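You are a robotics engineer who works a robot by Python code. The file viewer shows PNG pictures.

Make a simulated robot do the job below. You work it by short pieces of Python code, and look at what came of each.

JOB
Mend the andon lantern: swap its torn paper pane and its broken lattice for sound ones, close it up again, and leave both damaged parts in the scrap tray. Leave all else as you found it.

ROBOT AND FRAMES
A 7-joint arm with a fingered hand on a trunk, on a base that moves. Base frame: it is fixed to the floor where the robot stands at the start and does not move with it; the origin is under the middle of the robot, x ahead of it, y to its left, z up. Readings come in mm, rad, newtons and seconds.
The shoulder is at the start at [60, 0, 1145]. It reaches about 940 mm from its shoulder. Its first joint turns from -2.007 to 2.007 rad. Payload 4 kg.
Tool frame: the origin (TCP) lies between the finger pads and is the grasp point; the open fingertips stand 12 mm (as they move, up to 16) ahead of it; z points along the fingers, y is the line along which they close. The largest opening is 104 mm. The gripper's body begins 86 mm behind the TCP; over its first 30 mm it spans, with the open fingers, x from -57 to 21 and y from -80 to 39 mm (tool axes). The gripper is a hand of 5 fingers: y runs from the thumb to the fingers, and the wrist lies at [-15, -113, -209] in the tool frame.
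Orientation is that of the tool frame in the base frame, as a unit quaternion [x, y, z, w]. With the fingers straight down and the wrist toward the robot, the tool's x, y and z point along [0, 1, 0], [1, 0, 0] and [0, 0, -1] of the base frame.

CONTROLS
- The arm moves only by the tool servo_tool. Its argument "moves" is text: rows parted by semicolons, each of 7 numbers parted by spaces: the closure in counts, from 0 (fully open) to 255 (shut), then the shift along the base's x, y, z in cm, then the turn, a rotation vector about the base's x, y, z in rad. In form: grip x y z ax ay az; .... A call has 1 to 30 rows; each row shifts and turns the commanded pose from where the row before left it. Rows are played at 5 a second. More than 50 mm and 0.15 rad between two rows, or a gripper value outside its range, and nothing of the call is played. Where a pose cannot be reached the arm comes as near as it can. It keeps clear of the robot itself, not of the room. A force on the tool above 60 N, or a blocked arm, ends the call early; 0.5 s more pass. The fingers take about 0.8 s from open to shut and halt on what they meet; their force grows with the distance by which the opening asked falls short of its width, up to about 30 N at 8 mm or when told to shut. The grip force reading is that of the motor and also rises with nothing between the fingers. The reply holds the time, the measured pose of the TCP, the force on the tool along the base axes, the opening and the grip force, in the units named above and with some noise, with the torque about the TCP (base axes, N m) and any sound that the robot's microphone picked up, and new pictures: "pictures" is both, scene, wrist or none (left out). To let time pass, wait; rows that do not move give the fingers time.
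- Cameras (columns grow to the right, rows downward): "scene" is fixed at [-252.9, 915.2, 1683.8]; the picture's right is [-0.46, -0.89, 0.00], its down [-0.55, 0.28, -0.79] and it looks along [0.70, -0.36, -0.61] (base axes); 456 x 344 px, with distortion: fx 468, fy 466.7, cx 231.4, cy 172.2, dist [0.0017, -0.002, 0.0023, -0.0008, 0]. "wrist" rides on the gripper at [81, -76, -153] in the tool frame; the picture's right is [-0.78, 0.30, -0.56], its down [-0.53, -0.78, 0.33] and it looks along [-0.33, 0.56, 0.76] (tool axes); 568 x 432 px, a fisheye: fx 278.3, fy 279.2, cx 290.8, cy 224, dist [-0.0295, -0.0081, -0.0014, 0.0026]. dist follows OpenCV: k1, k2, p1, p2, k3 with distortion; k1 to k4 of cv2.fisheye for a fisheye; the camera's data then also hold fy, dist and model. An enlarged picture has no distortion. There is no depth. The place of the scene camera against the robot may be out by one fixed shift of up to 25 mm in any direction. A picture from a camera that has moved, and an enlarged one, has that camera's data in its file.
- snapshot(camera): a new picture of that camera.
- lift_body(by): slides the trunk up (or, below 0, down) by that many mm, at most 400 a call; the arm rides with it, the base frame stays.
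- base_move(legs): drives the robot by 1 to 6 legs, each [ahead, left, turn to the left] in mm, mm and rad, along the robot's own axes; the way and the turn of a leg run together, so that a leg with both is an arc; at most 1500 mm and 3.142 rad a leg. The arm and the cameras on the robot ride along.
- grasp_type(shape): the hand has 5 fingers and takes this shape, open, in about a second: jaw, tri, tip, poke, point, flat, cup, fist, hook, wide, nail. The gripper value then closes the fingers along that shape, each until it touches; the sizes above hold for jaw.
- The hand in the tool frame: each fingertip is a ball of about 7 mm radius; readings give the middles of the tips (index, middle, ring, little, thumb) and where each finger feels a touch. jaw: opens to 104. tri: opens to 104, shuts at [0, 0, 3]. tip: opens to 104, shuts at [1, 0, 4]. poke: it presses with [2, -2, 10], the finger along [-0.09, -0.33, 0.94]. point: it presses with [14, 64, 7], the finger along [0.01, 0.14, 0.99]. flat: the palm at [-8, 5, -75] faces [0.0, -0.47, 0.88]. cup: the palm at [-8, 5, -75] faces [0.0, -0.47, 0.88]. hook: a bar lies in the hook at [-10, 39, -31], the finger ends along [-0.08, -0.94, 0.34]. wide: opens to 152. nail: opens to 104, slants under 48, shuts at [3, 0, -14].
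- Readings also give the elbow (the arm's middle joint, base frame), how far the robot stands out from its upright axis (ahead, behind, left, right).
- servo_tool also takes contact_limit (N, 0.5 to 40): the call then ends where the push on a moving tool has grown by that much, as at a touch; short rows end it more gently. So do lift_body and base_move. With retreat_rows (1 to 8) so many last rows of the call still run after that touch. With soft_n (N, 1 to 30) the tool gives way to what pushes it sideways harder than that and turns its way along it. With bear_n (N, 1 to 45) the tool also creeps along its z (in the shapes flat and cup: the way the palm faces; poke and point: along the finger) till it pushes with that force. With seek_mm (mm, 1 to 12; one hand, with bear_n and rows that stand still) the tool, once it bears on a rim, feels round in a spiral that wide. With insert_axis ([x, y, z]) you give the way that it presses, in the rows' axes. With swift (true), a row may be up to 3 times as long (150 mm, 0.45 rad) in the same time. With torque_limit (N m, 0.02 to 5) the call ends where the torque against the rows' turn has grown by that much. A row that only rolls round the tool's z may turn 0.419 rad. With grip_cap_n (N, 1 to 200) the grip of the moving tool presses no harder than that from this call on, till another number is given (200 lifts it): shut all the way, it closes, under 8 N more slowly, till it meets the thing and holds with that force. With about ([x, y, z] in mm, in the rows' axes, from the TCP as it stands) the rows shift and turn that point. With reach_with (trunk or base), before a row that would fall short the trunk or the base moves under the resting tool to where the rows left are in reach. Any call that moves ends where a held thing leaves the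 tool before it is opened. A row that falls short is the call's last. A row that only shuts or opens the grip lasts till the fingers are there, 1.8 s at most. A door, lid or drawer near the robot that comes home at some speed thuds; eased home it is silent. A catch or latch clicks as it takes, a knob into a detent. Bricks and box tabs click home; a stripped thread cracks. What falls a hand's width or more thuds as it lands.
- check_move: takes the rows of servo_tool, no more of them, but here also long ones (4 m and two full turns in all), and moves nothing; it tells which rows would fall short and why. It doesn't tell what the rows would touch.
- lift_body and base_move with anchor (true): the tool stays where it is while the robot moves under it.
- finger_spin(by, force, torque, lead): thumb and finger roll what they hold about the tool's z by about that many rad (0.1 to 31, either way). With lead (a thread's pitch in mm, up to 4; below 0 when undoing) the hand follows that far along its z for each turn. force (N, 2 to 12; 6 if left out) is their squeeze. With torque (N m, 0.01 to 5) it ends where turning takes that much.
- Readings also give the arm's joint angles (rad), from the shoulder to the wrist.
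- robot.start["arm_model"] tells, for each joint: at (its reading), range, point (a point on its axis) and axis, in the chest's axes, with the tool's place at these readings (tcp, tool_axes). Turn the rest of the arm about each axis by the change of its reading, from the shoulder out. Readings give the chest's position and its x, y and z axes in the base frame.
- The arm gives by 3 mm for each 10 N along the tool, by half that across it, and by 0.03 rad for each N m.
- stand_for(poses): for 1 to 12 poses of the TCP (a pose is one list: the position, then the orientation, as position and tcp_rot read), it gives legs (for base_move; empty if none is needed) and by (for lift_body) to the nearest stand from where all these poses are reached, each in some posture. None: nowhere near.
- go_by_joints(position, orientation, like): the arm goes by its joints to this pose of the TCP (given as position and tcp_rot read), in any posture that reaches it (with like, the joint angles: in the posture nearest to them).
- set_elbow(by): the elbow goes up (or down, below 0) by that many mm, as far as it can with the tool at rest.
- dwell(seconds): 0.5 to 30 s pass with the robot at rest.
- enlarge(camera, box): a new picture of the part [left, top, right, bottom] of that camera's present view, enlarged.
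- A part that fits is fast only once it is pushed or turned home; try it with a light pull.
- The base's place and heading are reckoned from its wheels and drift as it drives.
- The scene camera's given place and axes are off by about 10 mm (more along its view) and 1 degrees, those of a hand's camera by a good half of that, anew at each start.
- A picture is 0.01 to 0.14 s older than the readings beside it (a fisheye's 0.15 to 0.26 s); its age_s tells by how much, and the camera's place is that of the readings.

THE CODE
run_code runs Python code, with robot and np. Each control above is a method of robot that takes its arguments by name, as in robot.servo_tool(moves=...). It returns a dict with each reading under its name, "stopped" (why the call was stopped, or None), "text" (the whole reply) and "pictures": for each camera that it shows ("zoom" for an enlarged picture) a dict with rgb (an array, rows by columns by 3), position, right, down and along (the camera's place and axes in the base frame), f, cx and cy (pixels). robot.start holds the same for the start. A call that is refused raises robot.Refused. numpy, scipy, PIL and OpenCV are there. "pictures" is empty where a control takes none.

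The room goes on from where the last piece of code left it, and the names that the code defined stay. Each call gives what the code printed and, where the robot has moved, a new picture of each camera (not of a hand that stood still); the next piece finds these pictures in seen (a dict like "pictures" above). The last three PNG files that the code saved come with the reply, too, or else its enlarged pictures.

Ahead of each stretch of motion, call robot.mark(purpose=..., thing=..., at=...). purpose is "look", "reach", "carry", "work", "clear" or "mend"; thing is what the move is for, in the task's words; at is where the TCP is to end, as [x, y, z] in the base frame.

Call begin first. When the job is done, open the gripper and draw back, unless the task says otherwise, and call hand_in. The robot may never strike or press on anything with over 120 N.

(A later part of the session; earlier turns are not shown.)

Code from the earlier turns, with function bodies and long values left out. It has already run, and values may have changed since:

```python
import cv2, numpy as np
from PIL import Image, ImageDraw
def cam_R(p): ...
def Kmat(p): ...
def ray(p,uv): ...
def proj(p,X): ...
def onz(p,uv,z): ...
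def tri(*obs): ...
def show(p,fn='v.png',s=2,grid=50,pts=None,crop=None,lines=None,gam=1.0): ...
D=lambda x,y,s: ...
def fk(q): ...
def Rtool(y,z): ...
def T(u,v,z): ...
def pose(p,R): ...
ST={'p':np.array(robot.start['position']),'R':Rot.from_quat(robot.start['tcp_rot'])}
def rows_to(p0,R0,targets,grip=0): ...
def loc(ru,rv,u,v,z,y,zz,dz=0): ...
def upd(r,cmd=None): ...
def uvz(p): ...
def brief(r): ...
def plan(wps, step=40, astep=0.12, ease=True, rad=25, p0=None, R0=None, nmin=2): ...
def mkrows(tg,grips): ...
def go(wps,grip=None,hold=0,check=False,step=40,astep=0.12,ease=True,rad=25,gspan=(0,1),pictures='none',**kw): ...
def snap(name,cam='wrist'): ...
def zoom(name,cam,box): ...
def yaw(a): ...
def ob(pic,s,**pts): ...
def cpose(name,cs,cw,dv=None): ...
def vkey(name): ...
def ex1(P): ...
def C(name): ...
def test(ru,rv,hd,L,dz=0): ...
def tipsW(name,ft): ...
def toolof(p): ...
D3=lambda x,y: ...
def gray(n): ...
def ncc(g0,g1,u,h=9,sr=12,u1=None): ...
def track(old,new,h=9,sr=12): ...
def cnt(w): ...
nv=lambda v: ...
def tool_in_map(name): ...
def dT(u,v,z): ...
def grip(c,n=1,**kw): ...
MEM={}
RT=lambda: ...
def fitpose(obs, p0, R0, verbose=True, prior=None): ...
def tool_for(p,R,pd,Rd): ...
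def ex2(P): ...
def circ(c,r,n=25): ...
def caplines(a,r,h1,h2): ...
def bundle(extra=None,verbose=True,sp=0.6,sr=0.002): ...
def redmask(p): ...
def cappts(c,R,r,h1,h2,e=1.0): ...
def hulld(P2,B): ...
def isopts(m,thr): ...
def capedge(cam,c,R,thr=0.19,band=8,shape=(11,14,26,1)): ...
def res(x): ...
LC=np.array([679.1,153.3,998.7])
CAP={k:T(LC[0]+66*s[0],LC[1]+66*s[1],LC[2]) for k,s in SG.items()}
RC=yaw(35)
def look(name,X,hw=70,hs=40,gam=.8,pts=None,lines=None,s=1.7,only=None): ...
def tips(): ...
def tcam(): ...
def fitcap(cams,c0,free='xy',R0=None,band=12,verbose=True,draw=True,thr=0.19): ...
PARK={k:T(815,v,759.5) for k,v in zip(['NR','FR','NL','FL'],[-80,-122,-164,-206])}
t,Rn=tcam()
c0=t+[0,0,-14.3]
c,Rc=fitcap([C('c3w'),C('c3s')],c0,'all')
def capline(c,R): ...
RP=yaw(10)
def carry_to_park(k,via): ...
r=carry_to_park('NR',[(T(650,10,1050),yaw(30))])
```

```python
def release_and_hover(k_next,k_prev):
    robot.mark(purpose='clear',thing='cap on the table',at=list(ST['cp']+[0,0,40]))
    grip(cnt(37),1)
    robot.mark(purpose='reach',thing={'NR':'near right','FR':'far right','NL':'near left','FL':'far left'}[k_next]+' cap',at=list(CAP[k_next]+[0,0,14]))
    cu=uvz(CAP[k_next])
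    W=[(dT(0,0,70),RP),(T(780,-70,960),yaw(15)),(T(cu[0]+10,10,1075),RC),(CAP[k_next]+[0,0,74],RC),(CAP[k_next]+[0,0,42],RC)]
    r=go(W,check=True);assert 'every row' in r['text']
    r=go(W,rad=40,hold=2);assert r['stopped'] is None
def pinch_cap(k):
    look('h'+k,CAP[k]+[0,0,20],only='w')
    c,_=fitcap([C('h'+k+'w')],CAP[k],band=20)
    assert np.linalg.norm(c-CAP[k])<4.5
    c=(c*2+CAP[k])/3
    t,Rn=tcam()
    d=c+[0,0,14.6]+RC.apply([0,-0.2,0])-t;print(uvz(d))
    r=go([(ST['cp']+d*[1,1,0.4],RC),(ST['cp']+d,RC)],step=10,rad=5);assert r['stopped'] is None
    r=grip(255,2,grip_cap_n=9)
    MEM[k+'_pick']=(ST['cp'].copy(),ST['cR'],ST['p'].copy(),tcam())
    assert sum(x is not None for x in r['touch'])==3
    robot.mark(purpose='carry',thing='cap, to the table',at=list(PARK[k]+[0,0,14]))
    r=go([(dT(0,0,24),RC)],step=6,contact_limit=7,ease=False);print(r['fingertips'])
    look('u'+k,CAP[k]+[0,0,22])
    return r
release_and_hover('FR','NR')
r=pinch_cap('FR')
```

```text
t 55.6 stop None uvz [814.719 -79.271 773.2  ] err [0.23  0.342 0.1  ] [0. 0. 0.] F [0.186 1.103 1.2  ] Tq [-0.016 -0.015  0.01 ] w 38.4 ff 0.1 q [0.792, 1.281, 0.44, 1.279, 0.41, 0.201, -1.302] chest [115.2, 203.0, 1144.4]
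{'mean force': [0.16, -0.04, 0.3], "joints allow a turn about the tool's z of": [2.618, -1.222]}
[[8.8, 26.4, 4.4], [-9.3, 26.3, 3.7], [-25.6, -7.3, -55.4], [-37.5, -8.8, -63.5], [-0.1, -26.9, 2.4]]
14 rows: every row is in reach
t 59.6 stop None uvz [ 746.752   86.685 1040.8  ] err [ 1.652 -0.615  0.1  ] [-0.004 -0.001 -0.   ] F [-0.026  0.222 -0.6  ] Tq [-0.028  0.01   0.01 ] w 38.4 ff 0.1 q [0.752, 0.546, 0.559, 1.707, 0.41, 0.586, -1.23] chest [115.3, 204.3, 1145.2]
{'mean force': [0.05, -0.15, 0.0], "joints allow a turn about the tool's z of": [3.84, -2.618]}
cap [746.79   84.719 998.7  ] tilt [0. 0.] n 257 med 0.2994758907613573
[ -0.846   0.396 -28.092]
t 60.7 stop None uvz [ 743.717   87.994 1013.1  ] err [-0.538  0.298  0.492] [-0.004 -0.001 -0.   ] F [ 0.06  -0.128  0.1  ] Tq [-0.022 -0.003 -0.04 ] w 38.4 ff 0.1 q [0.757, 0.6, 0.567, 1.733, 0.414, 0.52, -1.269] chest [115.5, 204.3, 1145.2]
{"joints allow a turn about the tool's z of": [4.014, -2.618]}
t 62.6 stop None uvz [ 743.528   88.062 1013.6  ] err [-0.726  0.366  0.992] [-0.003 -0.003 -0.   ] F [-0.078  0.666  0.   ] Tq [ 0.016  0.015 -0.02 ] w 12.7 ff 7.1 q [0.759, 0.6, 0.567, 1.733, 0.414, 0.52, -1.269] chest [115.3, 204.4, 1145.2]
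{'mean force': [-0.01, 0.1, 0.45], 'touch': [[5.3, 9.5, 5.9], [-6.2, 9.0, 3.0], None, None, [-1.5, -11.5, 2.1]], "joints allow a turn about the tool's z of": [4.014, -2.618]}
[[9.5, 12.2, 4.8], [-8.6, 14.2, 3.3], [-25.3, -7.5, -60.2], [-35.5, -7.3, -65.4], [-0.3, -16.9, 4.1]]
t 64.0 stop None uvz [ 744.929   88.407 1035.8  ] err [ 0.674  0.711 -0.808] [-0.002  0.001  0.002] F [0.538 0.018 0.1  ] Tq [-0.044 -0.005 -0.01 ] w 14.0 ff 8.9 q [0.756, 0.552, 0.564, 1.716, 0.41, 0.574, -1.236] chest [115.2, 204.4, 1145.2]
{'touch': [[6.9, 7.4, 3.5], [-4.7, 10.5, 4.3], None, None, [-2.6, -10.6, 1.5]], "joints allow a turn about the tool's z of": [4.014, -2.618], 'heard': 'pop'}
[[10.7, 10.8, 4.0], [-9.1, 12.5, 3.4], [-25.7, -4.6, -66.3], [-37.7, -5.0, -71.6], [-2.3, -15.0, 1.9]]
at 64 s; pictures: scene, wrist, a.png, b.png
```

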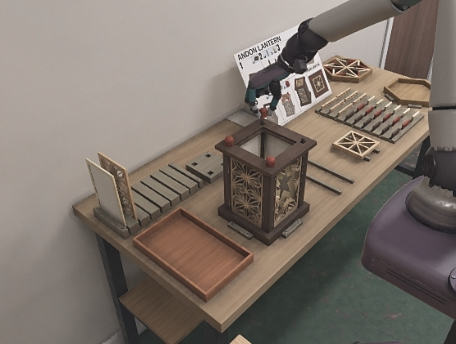

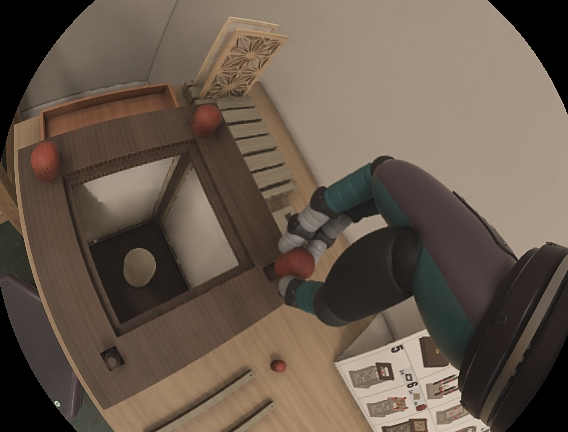

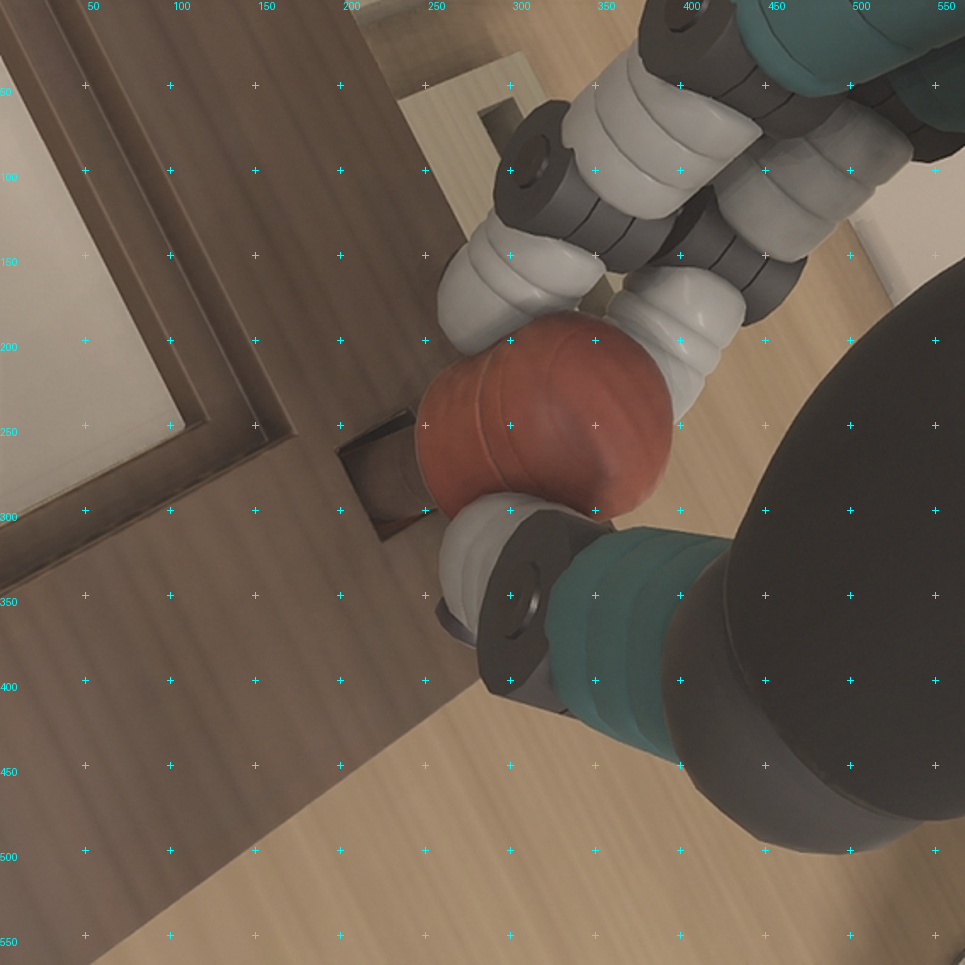

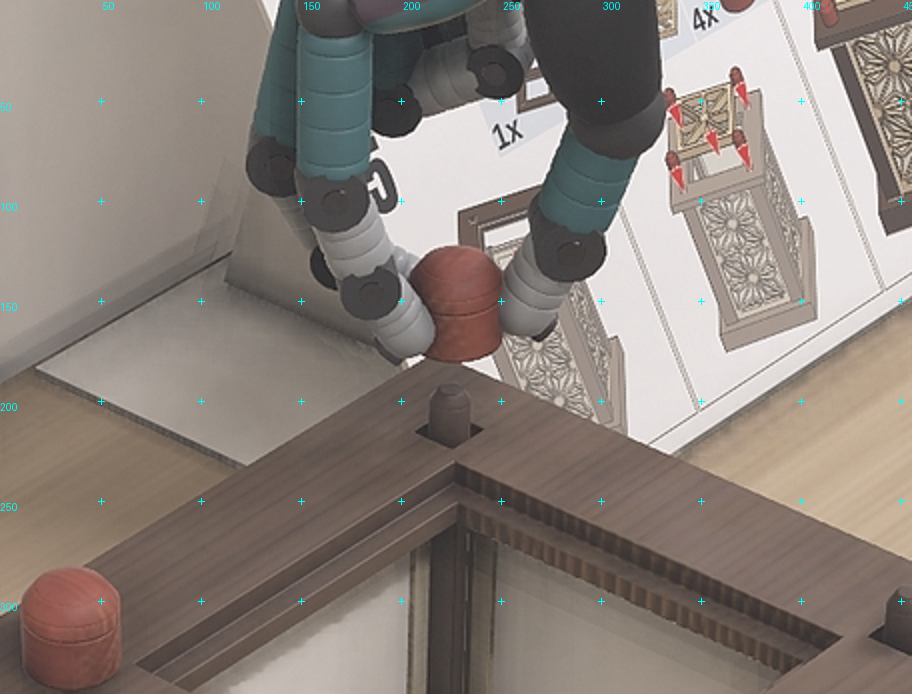

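```python
r=carry_to_park('FR',[(T(755,15,1048),yaw(30))])
look('pFR',PARK['FR']+[0,0,12],only='w');Image.open('a.png').save('c.png')
assert r['stopped'] and abs(ST['p'][2]-773)<3
release_and_hover('NL','FR')
r=pinch_cap('NL')
```

```text
13 rows: every row is in reach
t 67.8 stop None uvz [ 813.329 -119.916  782.5  ] err [-1.671  2.084 -1.   ] [-0.003 -0.001  0.005] F [ 0.572  0.112 -0.2  ] Tq [ 0.019 -0.007  0.01 ] w 13.2 ff 9.2 q [0.829, 1.292, 0.429, 1.19, 0.358, 0.304, -1.286] chest [115.1, 204.1, 1145.2]
{'touch': [[5.8, 8.3, 4.1], [-5.5, 9.9, 3.1], None, None, [-1.2, -9.9, 2.8]], "joints allow a turn about the tool's z of": [0.873, -1.047]}
t 69.3 stop stopped in row 4: the force on the tool changed by as much as was asked; the commanded pose now lies on the row's line, as far along as the tool got uvz [ 814.774 -120.332  772.3  ] err [0. 0. 0.] [0. 0. 0.] F [0.554 0.651 0.2  ] Tq [ 0.006 -0.013 -0.03 ] w 13.1 ff 8.6 q [0.829, 1.319, 0.433, 1.171, 0.353, 0.298, -1.295] chest [115.1, 204.1, 1145.1]
{'touch': [[6.2, 7.3, 4.2], [-6.3, 9.3, 3.5], None, None, [-1.4, -10.4, 1.8]], "joints allow a turn about the tool's z of": [0.873, -1.047], 'stopped in row 4': "the force on the tool changed by as much as was asked; the commanded pose now lies on the row's line, as far along as the tool got"}
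[[9.2, 12.1, 3.7], [-8.6, 11.4, 2.7], [-25.7, -4.6, -66.3], [-37.7, -5.0, -71.6], [-0.4, -15.6, 2.9]]
t 71.0 stop None uvz [ 813.308 -122.035  772.5  ] err [-1.466 -1.703  0.2  ] [0. 0. 0.] F [-0.222 -0.026  0.4  ] Tq [-0.003 -0.009  0.04 ] w 37.2 ff 0.1 q [0.831, 1.318, 0.435, 1.173, 0.353, 0.298, -1.295] chest [115.2, 204.1, 1145.2]
{'mean force': [0.17, 0.04, 0.4], "joints allow a turn about the tool's z of": [0.873, -1.047]}
[[8.5, 24.9, 4.4], [-8.9, 26.3, 4.0], [-24.3, -7.3, -55.3], [-36.1, -7.8, -61.2], [0.8, -26.2, 2.8]]
19 rows: every row is in reach
t 76.2 stop None uvz [ 612.339  218.801 1039.   ] err [-0.761 -0.499 -1.7  ] [ 0.001  0.002 -0.007] F [ 0.452  0.368 -0.3  ] Tq [ 0.019 -0.007  0.01 ] w 37.2 ff 0.1 q [0.941, 0.187, 0.958, 2.225, 0.679, 0.342, -1.225] chest [113.7, 204.6, 1145.2]
{'mean force': [0.05, 0.1, -0.08], "joints allow a turn about the tool's z of": [0.175, -3.491]}
cap [613.472 218.982 998.7  ] tilt [0. 0.] n 258 med 0.7480643432535032
[  0.436   1.268 -25.39 ]
t 77.4 stop None uvz [ 611.526  219.201 1015.5  ] err [-2.01  -1.366  0.19 ] [ 0.001  0.002 -0.007] F [-0.274  0.418  0.3  ] Tq [ 0.019 -0.007  0.01 ] w 37.2 ff 0.1 q [0.897, 0.281, 0.937, 2.246, 0.651, 0.239, -1.239] chest [114.0, 204.5, 1145.2]
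{"joints allow a turn about the tool's z of": [0.175, -3.491]}
t 79.2 stop None uvz [ 611.586  219.073 1015.5  ] err [-1.95  -1.494  0.19 ] [ 0.001 -0.003 -0.009] F [-0.086  0.35   0.7  ] Tq [-0.022 -0.003 -0.03 ] w 14.8 ff 6.6 q [0.897, 0.281, 0.937, 2.246, 0.651, 0.237, -1.239] chest [113.9, 204.5, 1145.2]
{'mean force': [0.17, -0.22, -0.06], 'touch': [[8.3, 11.5, 2.8], [-4.9, 10.0, 2.9], None, None, [-0.4, -8.9, 2.7]], "joints allow a turn about the tool's z of": [0.175, -3.491]}
[[8.8, 14.8, 3.7], [-8.2, 14.4, 3.6], [-25.8, -6.9, -58.6], [-36.6, -7.8, -65.1], [0.5, -14.6, 2.8]]
t 80.7 stop None uvz [ 612.611  219.554 1039.7  ] err [-0.925 -1.014  0.39 ] [ 0.001 -0.003 -0.009] F [-0.248  0.196 -0.2  ] Tq [0.035 0.009 0.   ] w 13.4 ff 8.5 q [0.935, 0.188, 0.956, 2.225, 0.674, 0.339, -1.216] chest [113.7, 204.6, 1145.2]
{'touch': [[7.3, 11.2, 3.3], [-5.2, 9.2, 1.7], None, None, [-0.2, -8.5, 3.0]], "joints allow a turn about the tool's z of": [0.175, -3.491], 'heard': 'pop'}
[[9.5, 15.2, 4.1], [-8.3, 13.6, 2.6], [-24.7, -3.9, -66.6], [-36.9, -5.9, -71.4], [0.6, -13.5, 2.8]]
at 81 s; pictures: scene, wrist, c.png, a.png, b.png
```

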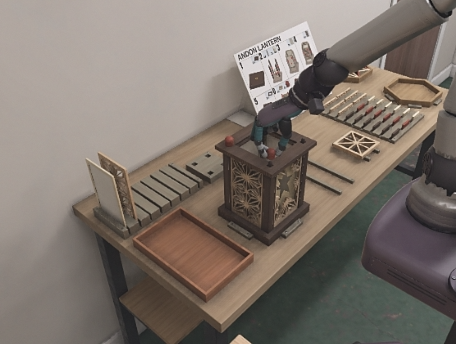

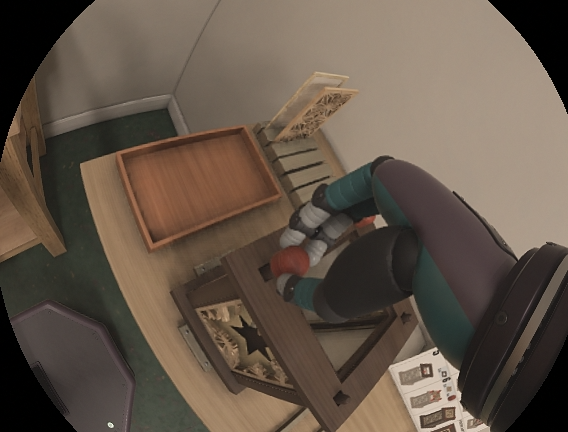

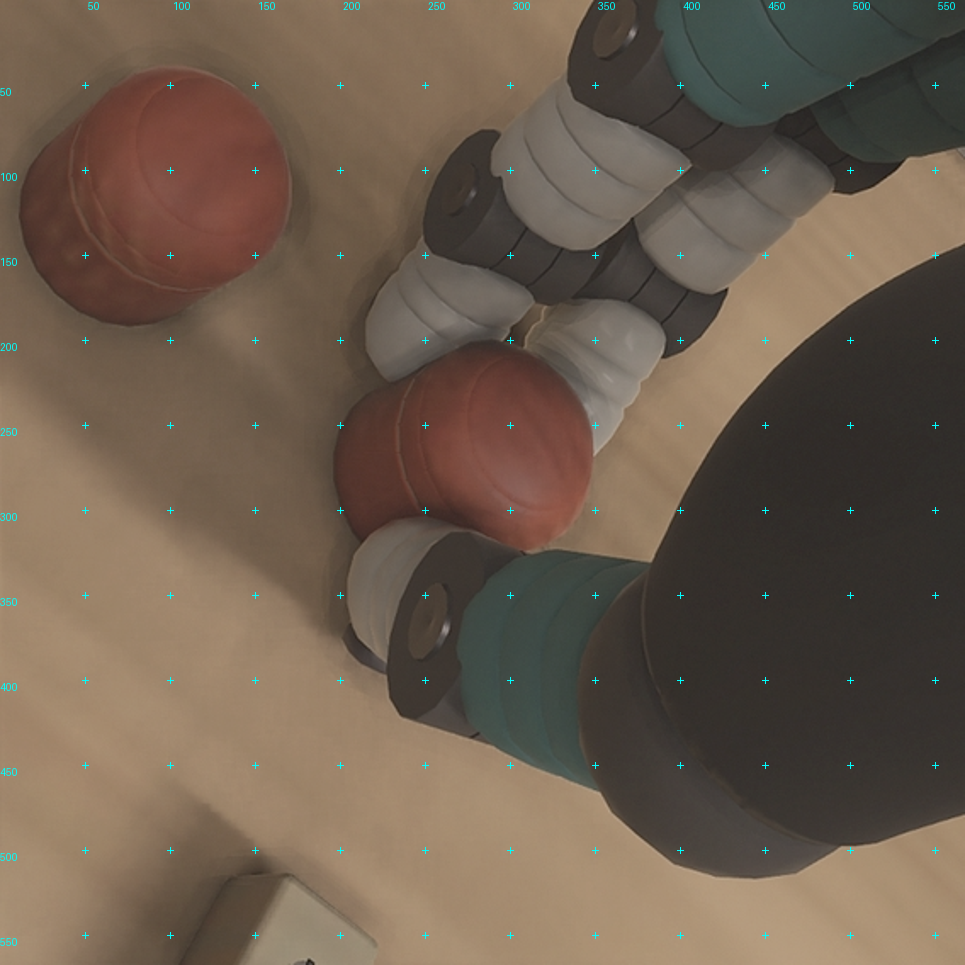

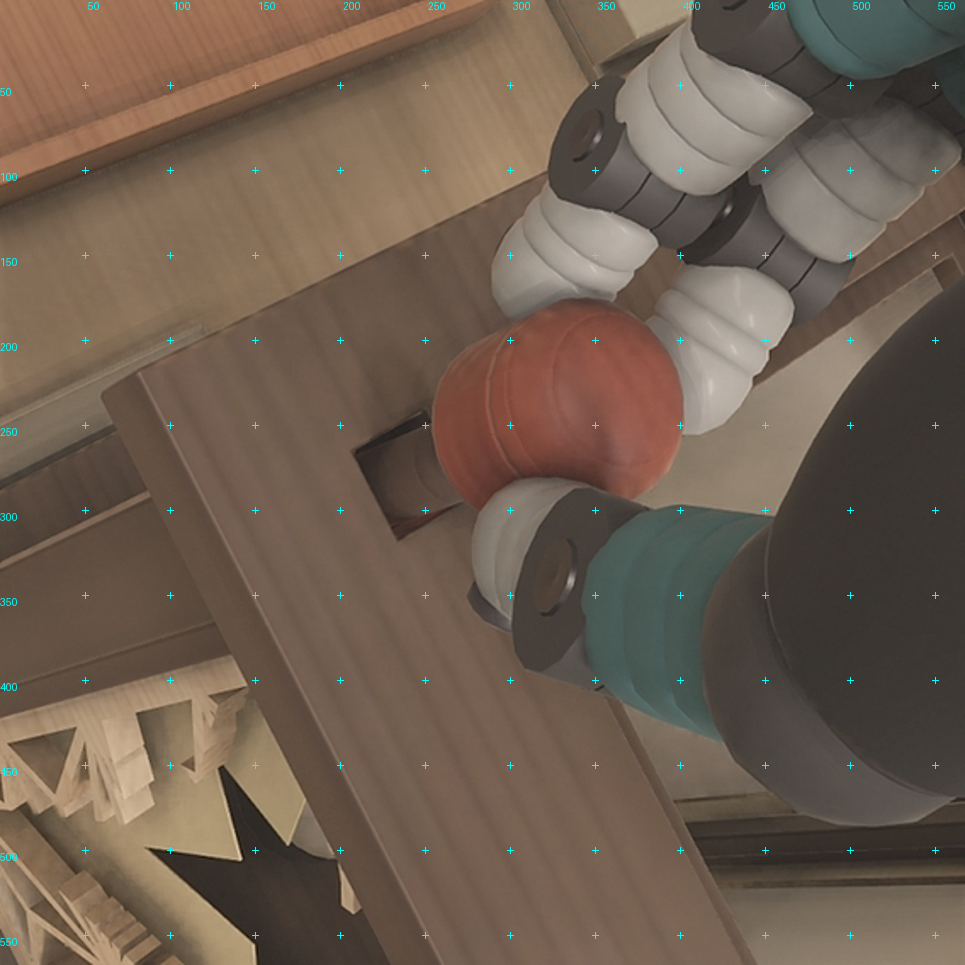

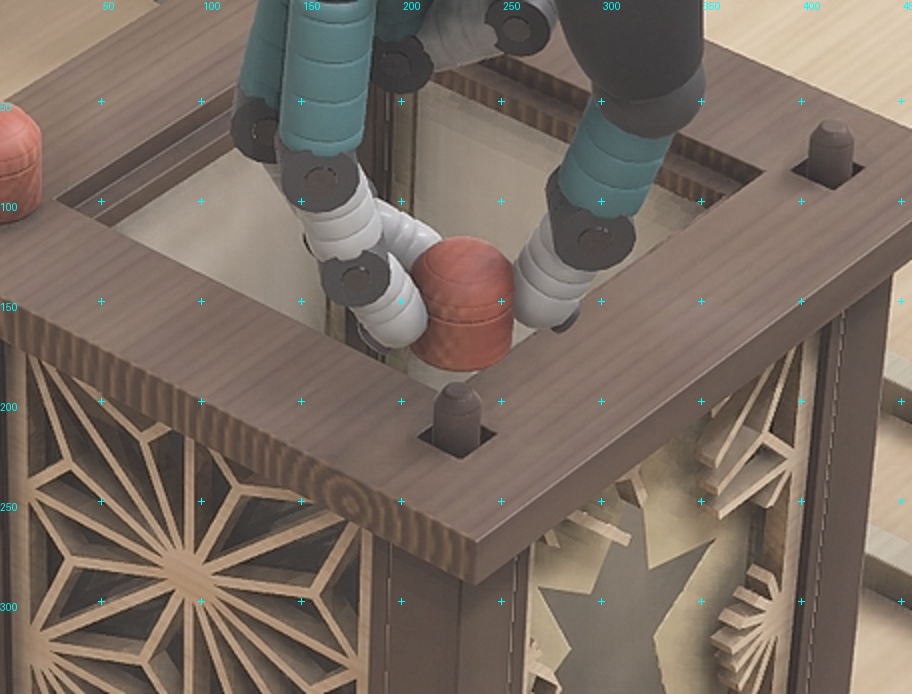

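```python
r=carry_to_park('NL',[(T(625,190,1055),RC),(T(690,10,1055),yaw(28))])
look('pNL',PARK['NL']+[0,0,12],only='w',hw=100);Image.open('a.png').save('c.png')
assert r['stopped'] and abs(ST['p'][2]-774)<3.5
release_and_hover('FL','NL')
r=pinch_cap('FL')
```

```text
18 rows: every row is in reach
t 85.5 stop None uvz [ 816.778 -165.711  783.8  ] err [ 1.778 -1.711  0.3  ] [ 0.001 -0.005 -0.   ] F [ 0.232 -0.828 -0.2  ] Tq [ 0.012 -0.026  0.   ] w 12.2 ff 6.3 q [0.876, 1.344, 0.443, 1.059, 0.286, 0.405, -1.265] chest [116.1, 203.4, 1144.9]
{'touch': [[6.5, 11.3, 2.6], [-5.4, 10.0, 3.6], None, None, [0.4, -9.1, 3.0]], "joints allow a turn about the tool's z of": [2.443, -0.873]}
t 87.2 stop stopped in row 4: the force on the tool changed by as much as was asked; the commanded pose now lies on the row's line, as far along as the tool got uvz [ 814.085 -164.632  773.   ] err [0. 0. 0.] [0. 0. 0.] F [ 0.266 -0.734  0.5  ] Tq [-0.007 -0.019 -0.01 ] w 13.1 ff 7.9 q [0.878, 1.368, 0.449, 1.044, 0.283, 0.398, -1.276] chest [116.1, 203.3, 1144.9]
{'touch': [[5.5, 9.7, 2.7], [-4.7, 11.1, 4.7], None, None, [0.7, -8.7, 1.8]], "joints allow a turn about the tool's z of": [2.443, -0.698], 'stopped in row 4': "the force on the tool changed by as much as was asked; the commanded pose now lies on the row's line, as far along as the tool got"}
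[[8.8, 13.5, 4.2], [-8.7, 13.4, 3.6], [-24.7, -3.9, -66.6], [-36.9, -5.9, -71.4], [0.4, -13.8, 2.3]]
t 88.8 stop None uvz [ 814.085 -164.632  772.9  ] err [ 0.   0.  -0.1] [0. 0. 0.] F [ 0.314  1.163 -1.   ] Tq [ 0.01   0.028 -0.01 ] w 36.9 ff 0.1 q [0.878, 1.368, 0.449, 1.044, 0.283, 0.398, -1.276] chest [116.2, 203.3, 1144.9]
{'mean force': [-0.2, 0.06, 0.13], "joints allow a turn about the tool's z of": [2.443, -0.698]}
[[8.6, 26.3, 3.6], [-8.8, 26.4, 3.7], [-25.2, -6.2, -54.3], [-35.0, -8.3, -62.1], [0.1, -25.7, 3.3]]
18 rows: every row is in reach
t 93.7 stop None uvz [ 745.707  217.733 1040.   ] err [ 0.607 -1.567 -0.7  ] [-0.004  0.001 -0.007] F [-0.125 -1.231  0.1  ] Tq [-0.022 -0.003  0.   ] w 36.5 ff 0.1 q [0.504, 0.494, 0.599, 1.794, 0.239, 0.408, -0.836] chest [114.7, 203.3, 1145.3]
{'mean force': [0.23, 0.05, -0.02], "joints allow a turn about the tool's z of": [3.665, -2.793]}
cap [746.131 218.772 998.7  ] tilt [0. 0.] n 255 med 0.32967392099004655
[  0.835   1.109 -27.805]
t 94.9 stop None uvz [ 746.702  219.606 1012.8  ] err [ 0.767 -0.802 -0.095] [-0.006  0.002 -0.002] F [ 0.3  -0.64  0.8 ] Tq [-0.05   0.008  0.04 ] w 36.5 ff 0.0 q [0.494, 0.553, 0.593, 1.812, 0.229, 0.337, -0.853] chest [114.8, 203.3, 1145.3]
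{'touch': [[12.8, 26.9, 11.8], None, None, None, None], "joints allow a turn about the tool's z of": [3.665, -2.967]}
t 96.5 stop None uvz [ 746.762  219.478 1013.1  ] err [ 0.827 -0.93   0.205] [-0.006  0.002 -0.004] F [0.4   0.813 1.6  ] Tq [-0.004 -0.041 -0.03 ] w 12.4 ff 6.3 q [0.496, 0.553, 0.595, 1.812, 0.229, 0.335, -0.855] chest [114.7, 203.3, 1145.3]
{'mean force': [0.18, 0.23, 0.8], 'touch': [[5.7, 10.8, 7.2], [-3.7, 8.6, 4.4], None, None, [-0.8, -9.9, 3.2]], "joints allow a turn about the tool's z of": [3.665, -2.967]}
[[9.5, 14.8, 5.1], [-9.4, 12.0, 4.9], [-25.6, -6.5, -58.5], [-35.3, -7.8, -64.6], [0.3, -15.8, 3.2]]
t 98.1 stop None uvz [ 746.807  218.718 1036.3  ] err [ 0.871 -1.69  -0.595] [-0.003  0.003 -0.004] F [ 0.172 -0.7    0.6  ] Tq [0.004 0.041 0.02 ] w 12.8 ff 9.0 q [0.497, 0.504, 0.597, 1.791, 0.234, 0.398, -0.833] chest [114.7, 203.3, 1145.3]
{'touch': [[6.0, 10.4, 3.7], [-5.0, 9.4, 3.7], None, None, [-1.1, -9.6, 2.9]], "joints allow a turn about the tool's z of": [3.665, -2.793], 'heard': 'pop'}
[[8.9, 14.0, 3.8], [-9.4, 12.0, 4.9], [-24.4, -3.8, -65.2], [-36.9, -5.6, -69.6], [-0.2, -15.1, 3.1]]
at 98 s; pictures: scene, wrist, c.png, a.png, b.png
```

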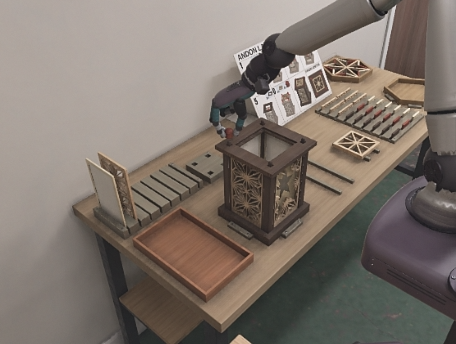

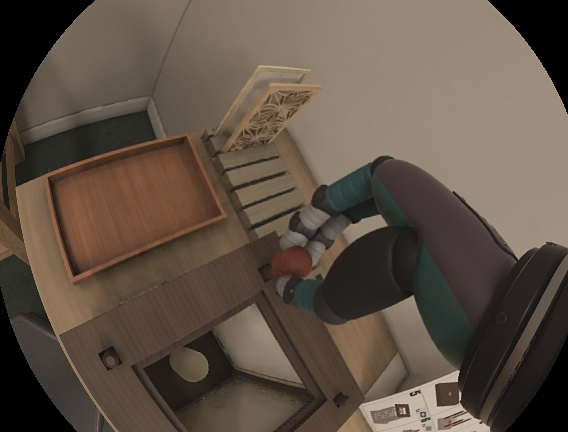

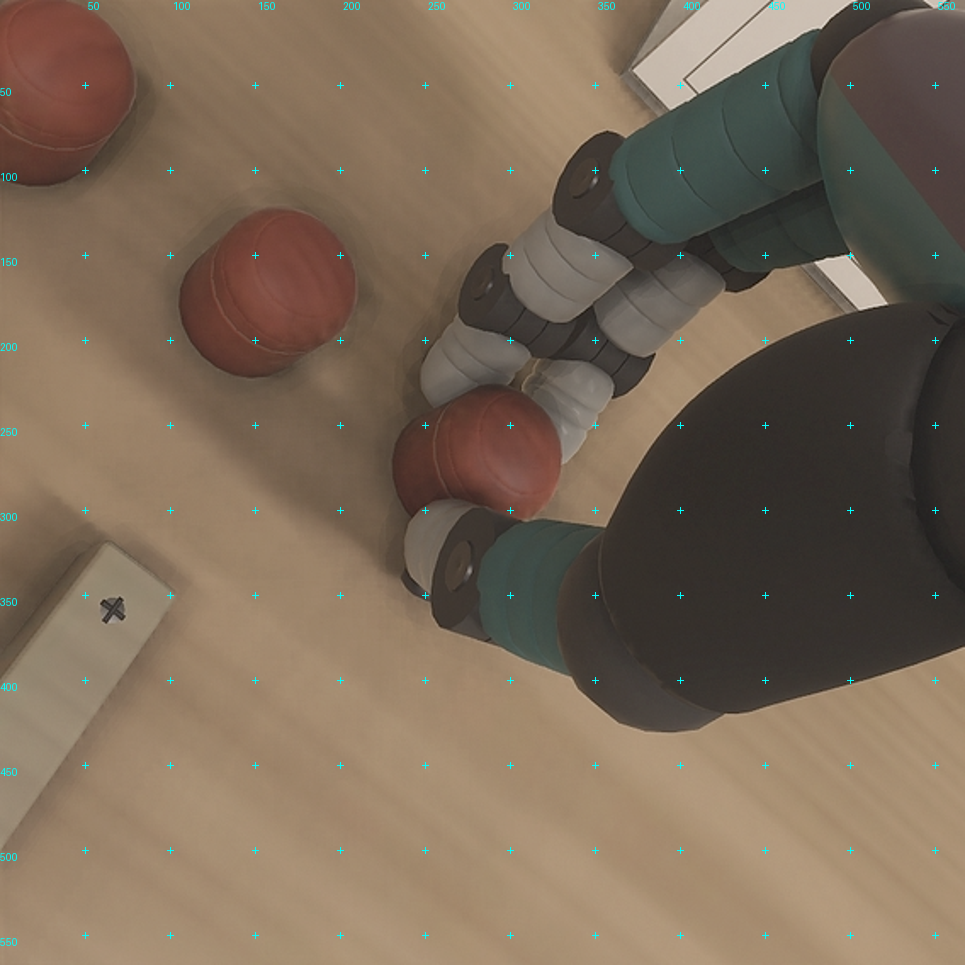

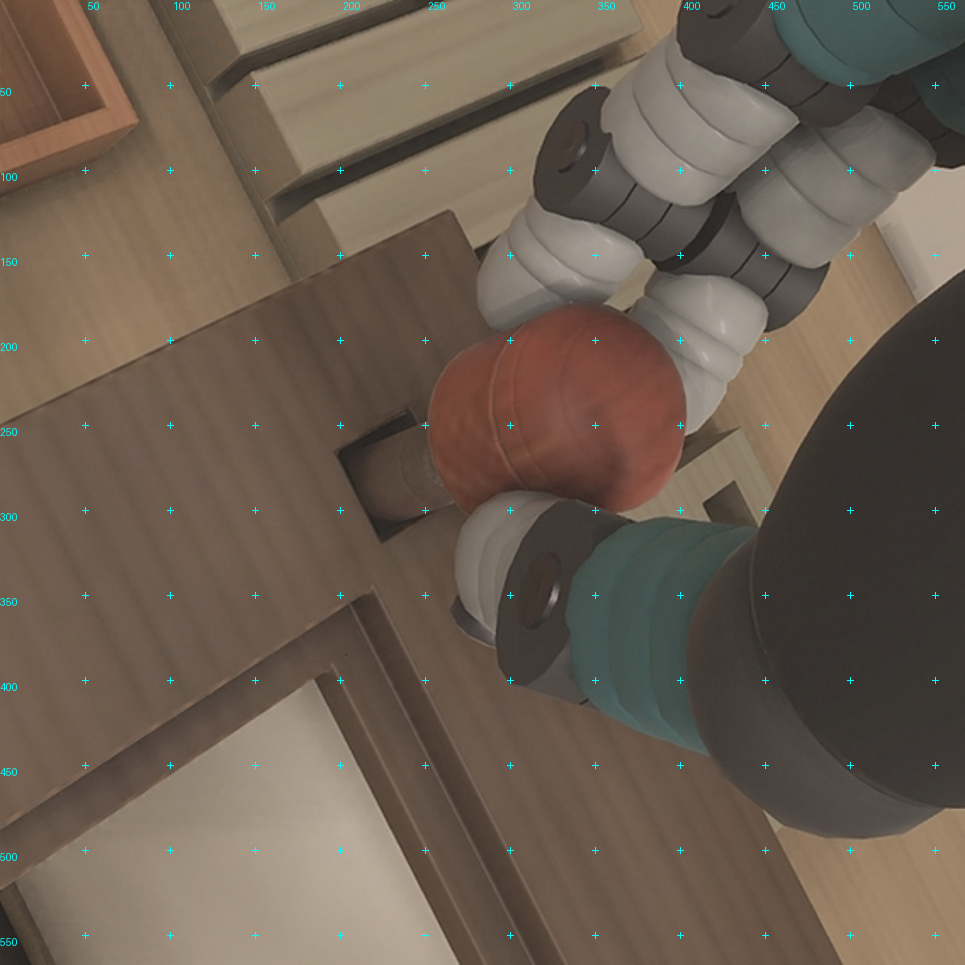

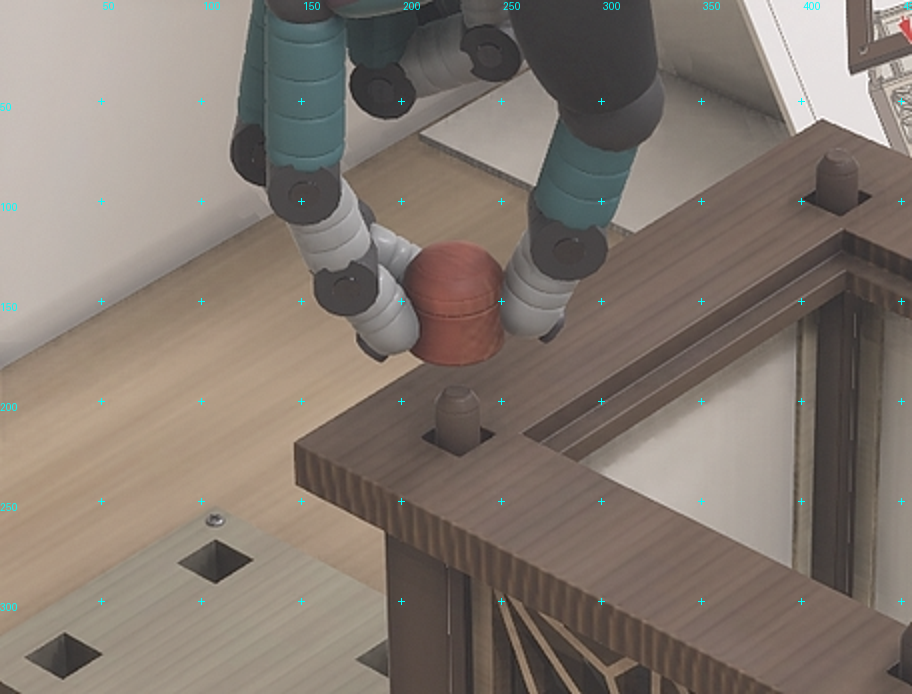

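```python
r=carry_to_park('FL',[(T(748,190,1055),RC),(T(760,10,1055),yaw(28))])
look('pFL',PARK['FL']+[0,0,12],only='w',hw=110)
zoom('s_fr','scene',[210,108,322,192]);show(C('s_fr'),'b.png',s=2.5,gam=.7)
zoom('s_fr2','scene',[250,135,315,184]);show(C('s_fr2'),'c.png',s=2.5,gam=.7)
```

```text
18 rows: every row is in reach
t 103.0 stop None uvz [ 813.897 -207.837  782.1  ] err [-1.103 -1.837 -1.4  ] [ 0.005  0.009 -0.002] F [ 0.162  0.154 -0.7  ] Tq [ 0.028 -0.01   0.01 ] w 13.1 ff 8.9 q [0.895, 1.405, 0.438, 0.897, 0.241, 0.532, -1.248] chest [114.9, 202.9, 1144.7]
{'touch': [[7.0, 9.4, 4.3], [-5.0, 9.5, 4.6], None, None, [-0.9, -10.1, 2.7]], "joints allow a turn about the tool's z of": [2.269, -0.524]}
t 104.6 stop stopped in row 4: the force on the tool changed by as much as was asked; the commanded pose now lies on the row's line, as far along as the tool got uvz [ 815.441 -206.8    771.8  ] err [0. 0. 0.] [0. 0. 0.] F [ 0.086 -0.35   0.5  ] Tq [-0.028  0.01   0.   ] w 13.2 ff 9.5 q [0.89, 1.433, 0.44, 0.874, 0.239, 0.531, -1.253] chest [114.8, 202.9, 1144.6]
{'touch': [[5.4, 9.5, 5.2], [-6.6, 8.4, 4.1], None, None, [-0.9, -10.4, 2.4]], "joints allow a turn about the tool's z of": [2.269, -0.524], 'stopped in row 4': "the force on the tool changed by as much as was asked; the commanded pose now lies on the row's line, as far along as the tool got"}
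[[9.2, 12.6, 3.7], [-8.9, 10.9, 2.4], [-24.4, -3.8, -65.2], [-36.9, -5.6, -69.6], [-0.7, -15.7, 2.3]]
at 105 s; pictures: scene, wrist, a.png, b.png, c.png
```

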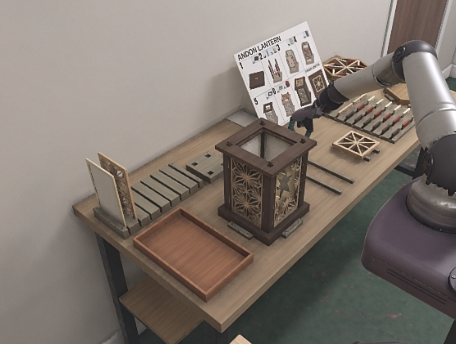

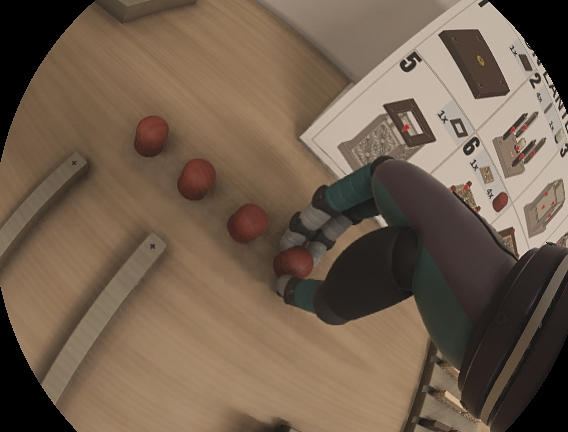

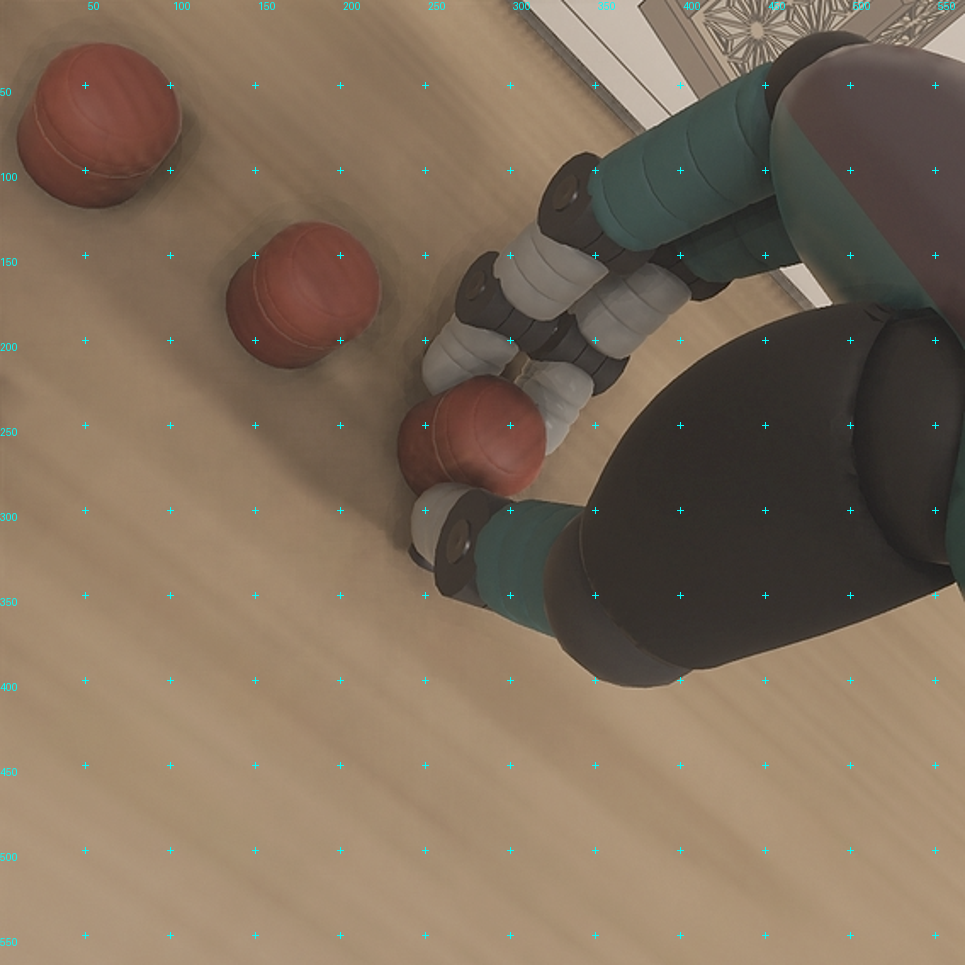

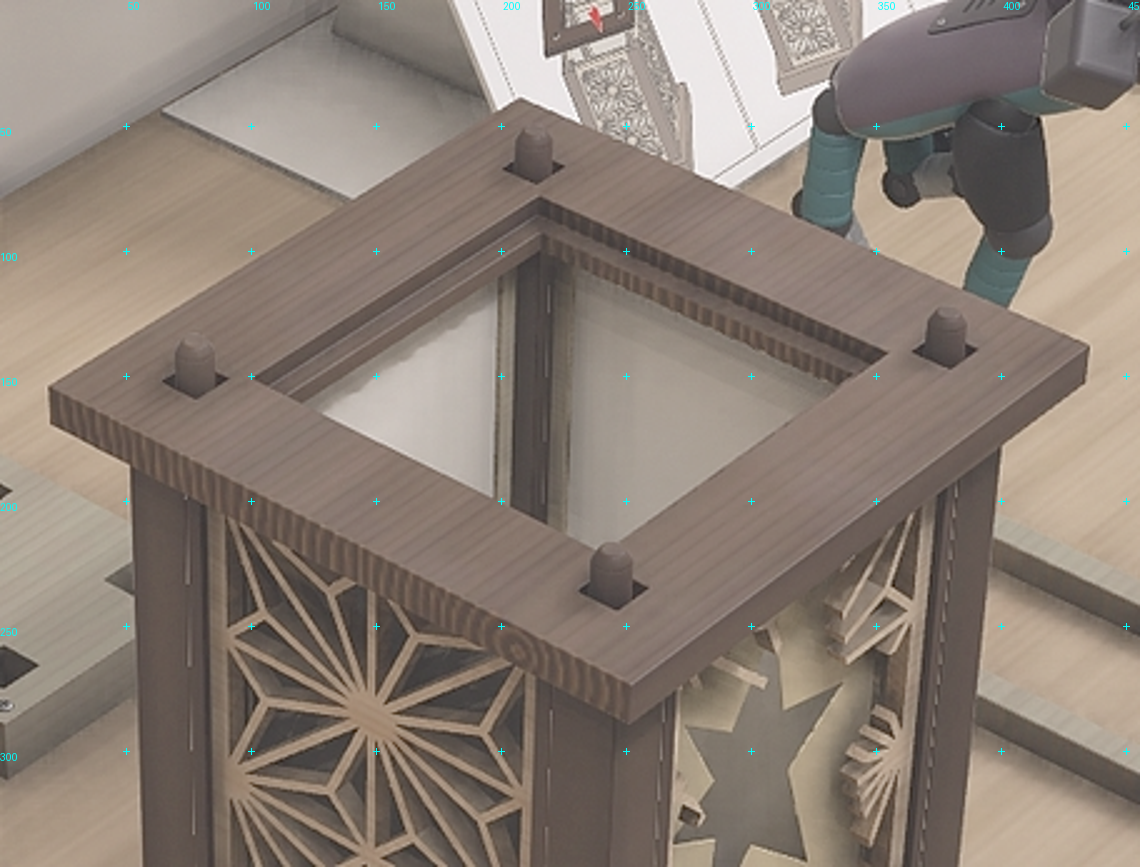

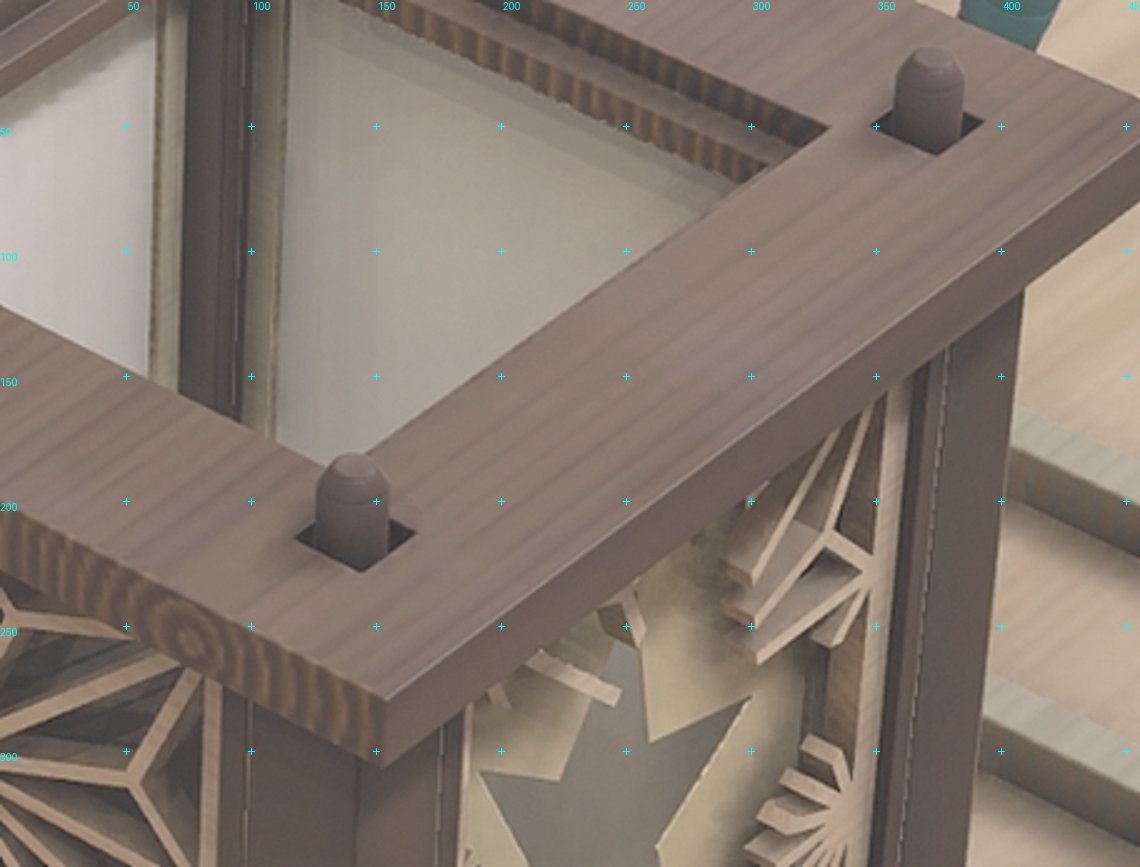

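```python
LC3=T(*LC)
cs=C('s_fr')
for n,u in [('oFL',(48,387)),('oNL',(632,686)),('oNR',(1090,346)),('oFR',(520,97)),('rFL',(256,378)),('rNR',(889,354)),('rFR',(540,196))]:
    print(n,uvz(onz(cs,D(*u,2.5),LC[2]))-LC)
cs2=C('s_fr2')
for u in [(295,538),(363,573),(417,533),(869,123),(936,157),(986,122)]: print(uvz(onz(cs2,D(*u,2.5),LC[2]))-LC)
def sq(c,h,z=0,R=None):
    R=RT() if R is None else R
    return [np.array(c)+R.apply([a*h,b*h,z]) for a,b in [(1,1),(1,-1),(-1,-1),(-1,1),(1,1)]]
L=[sq(LC3,91.4),sq(LC3,91.4,-11),sq(LC3,56.2),sq(LC3,56.2,-5),sq(LC3,51,-5),sq(LC3,51,-11)]
for k in CAP: L+=[sq(CAP[k],5.9),circ(CAP[k]+[0,0,9],5),circ(CAP[k]+[0,0,13],2.8)]
show(cs,'a.png',s=2.5,gam=.7,lines=L,grid=0);show(C('c3w'),'b.png',s=2,gam=.7,lines=L,grid=0);show(C('hFRw'),'c.png',s=2,gam=.7,lines=L,grid=0)
```

```text
oFL [90.829 92.523  0.   ]
oNL [-92.463  92.213   0.   ]
oNR [-92.612 -90.415   0.   ]
oFR [ 90.731 -90.676   0.   ]
rFL [54.618 55.906  0.   ]
rNR [-57.087 -54.931   0.   ]
rFR [ 54.984 -55.421   0.   ]
[-60.799  72.262   0.   ]
[-72.582  72.39    0.   ]
[-72.479  60.599   0.   ]
[-60.331 -59.824   0.   ]
[-72.673 -58.979   0.   ]
[-72.876 -71.033   0.   ]
at 105 s; pictures: a.png, b.png, c.png
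```

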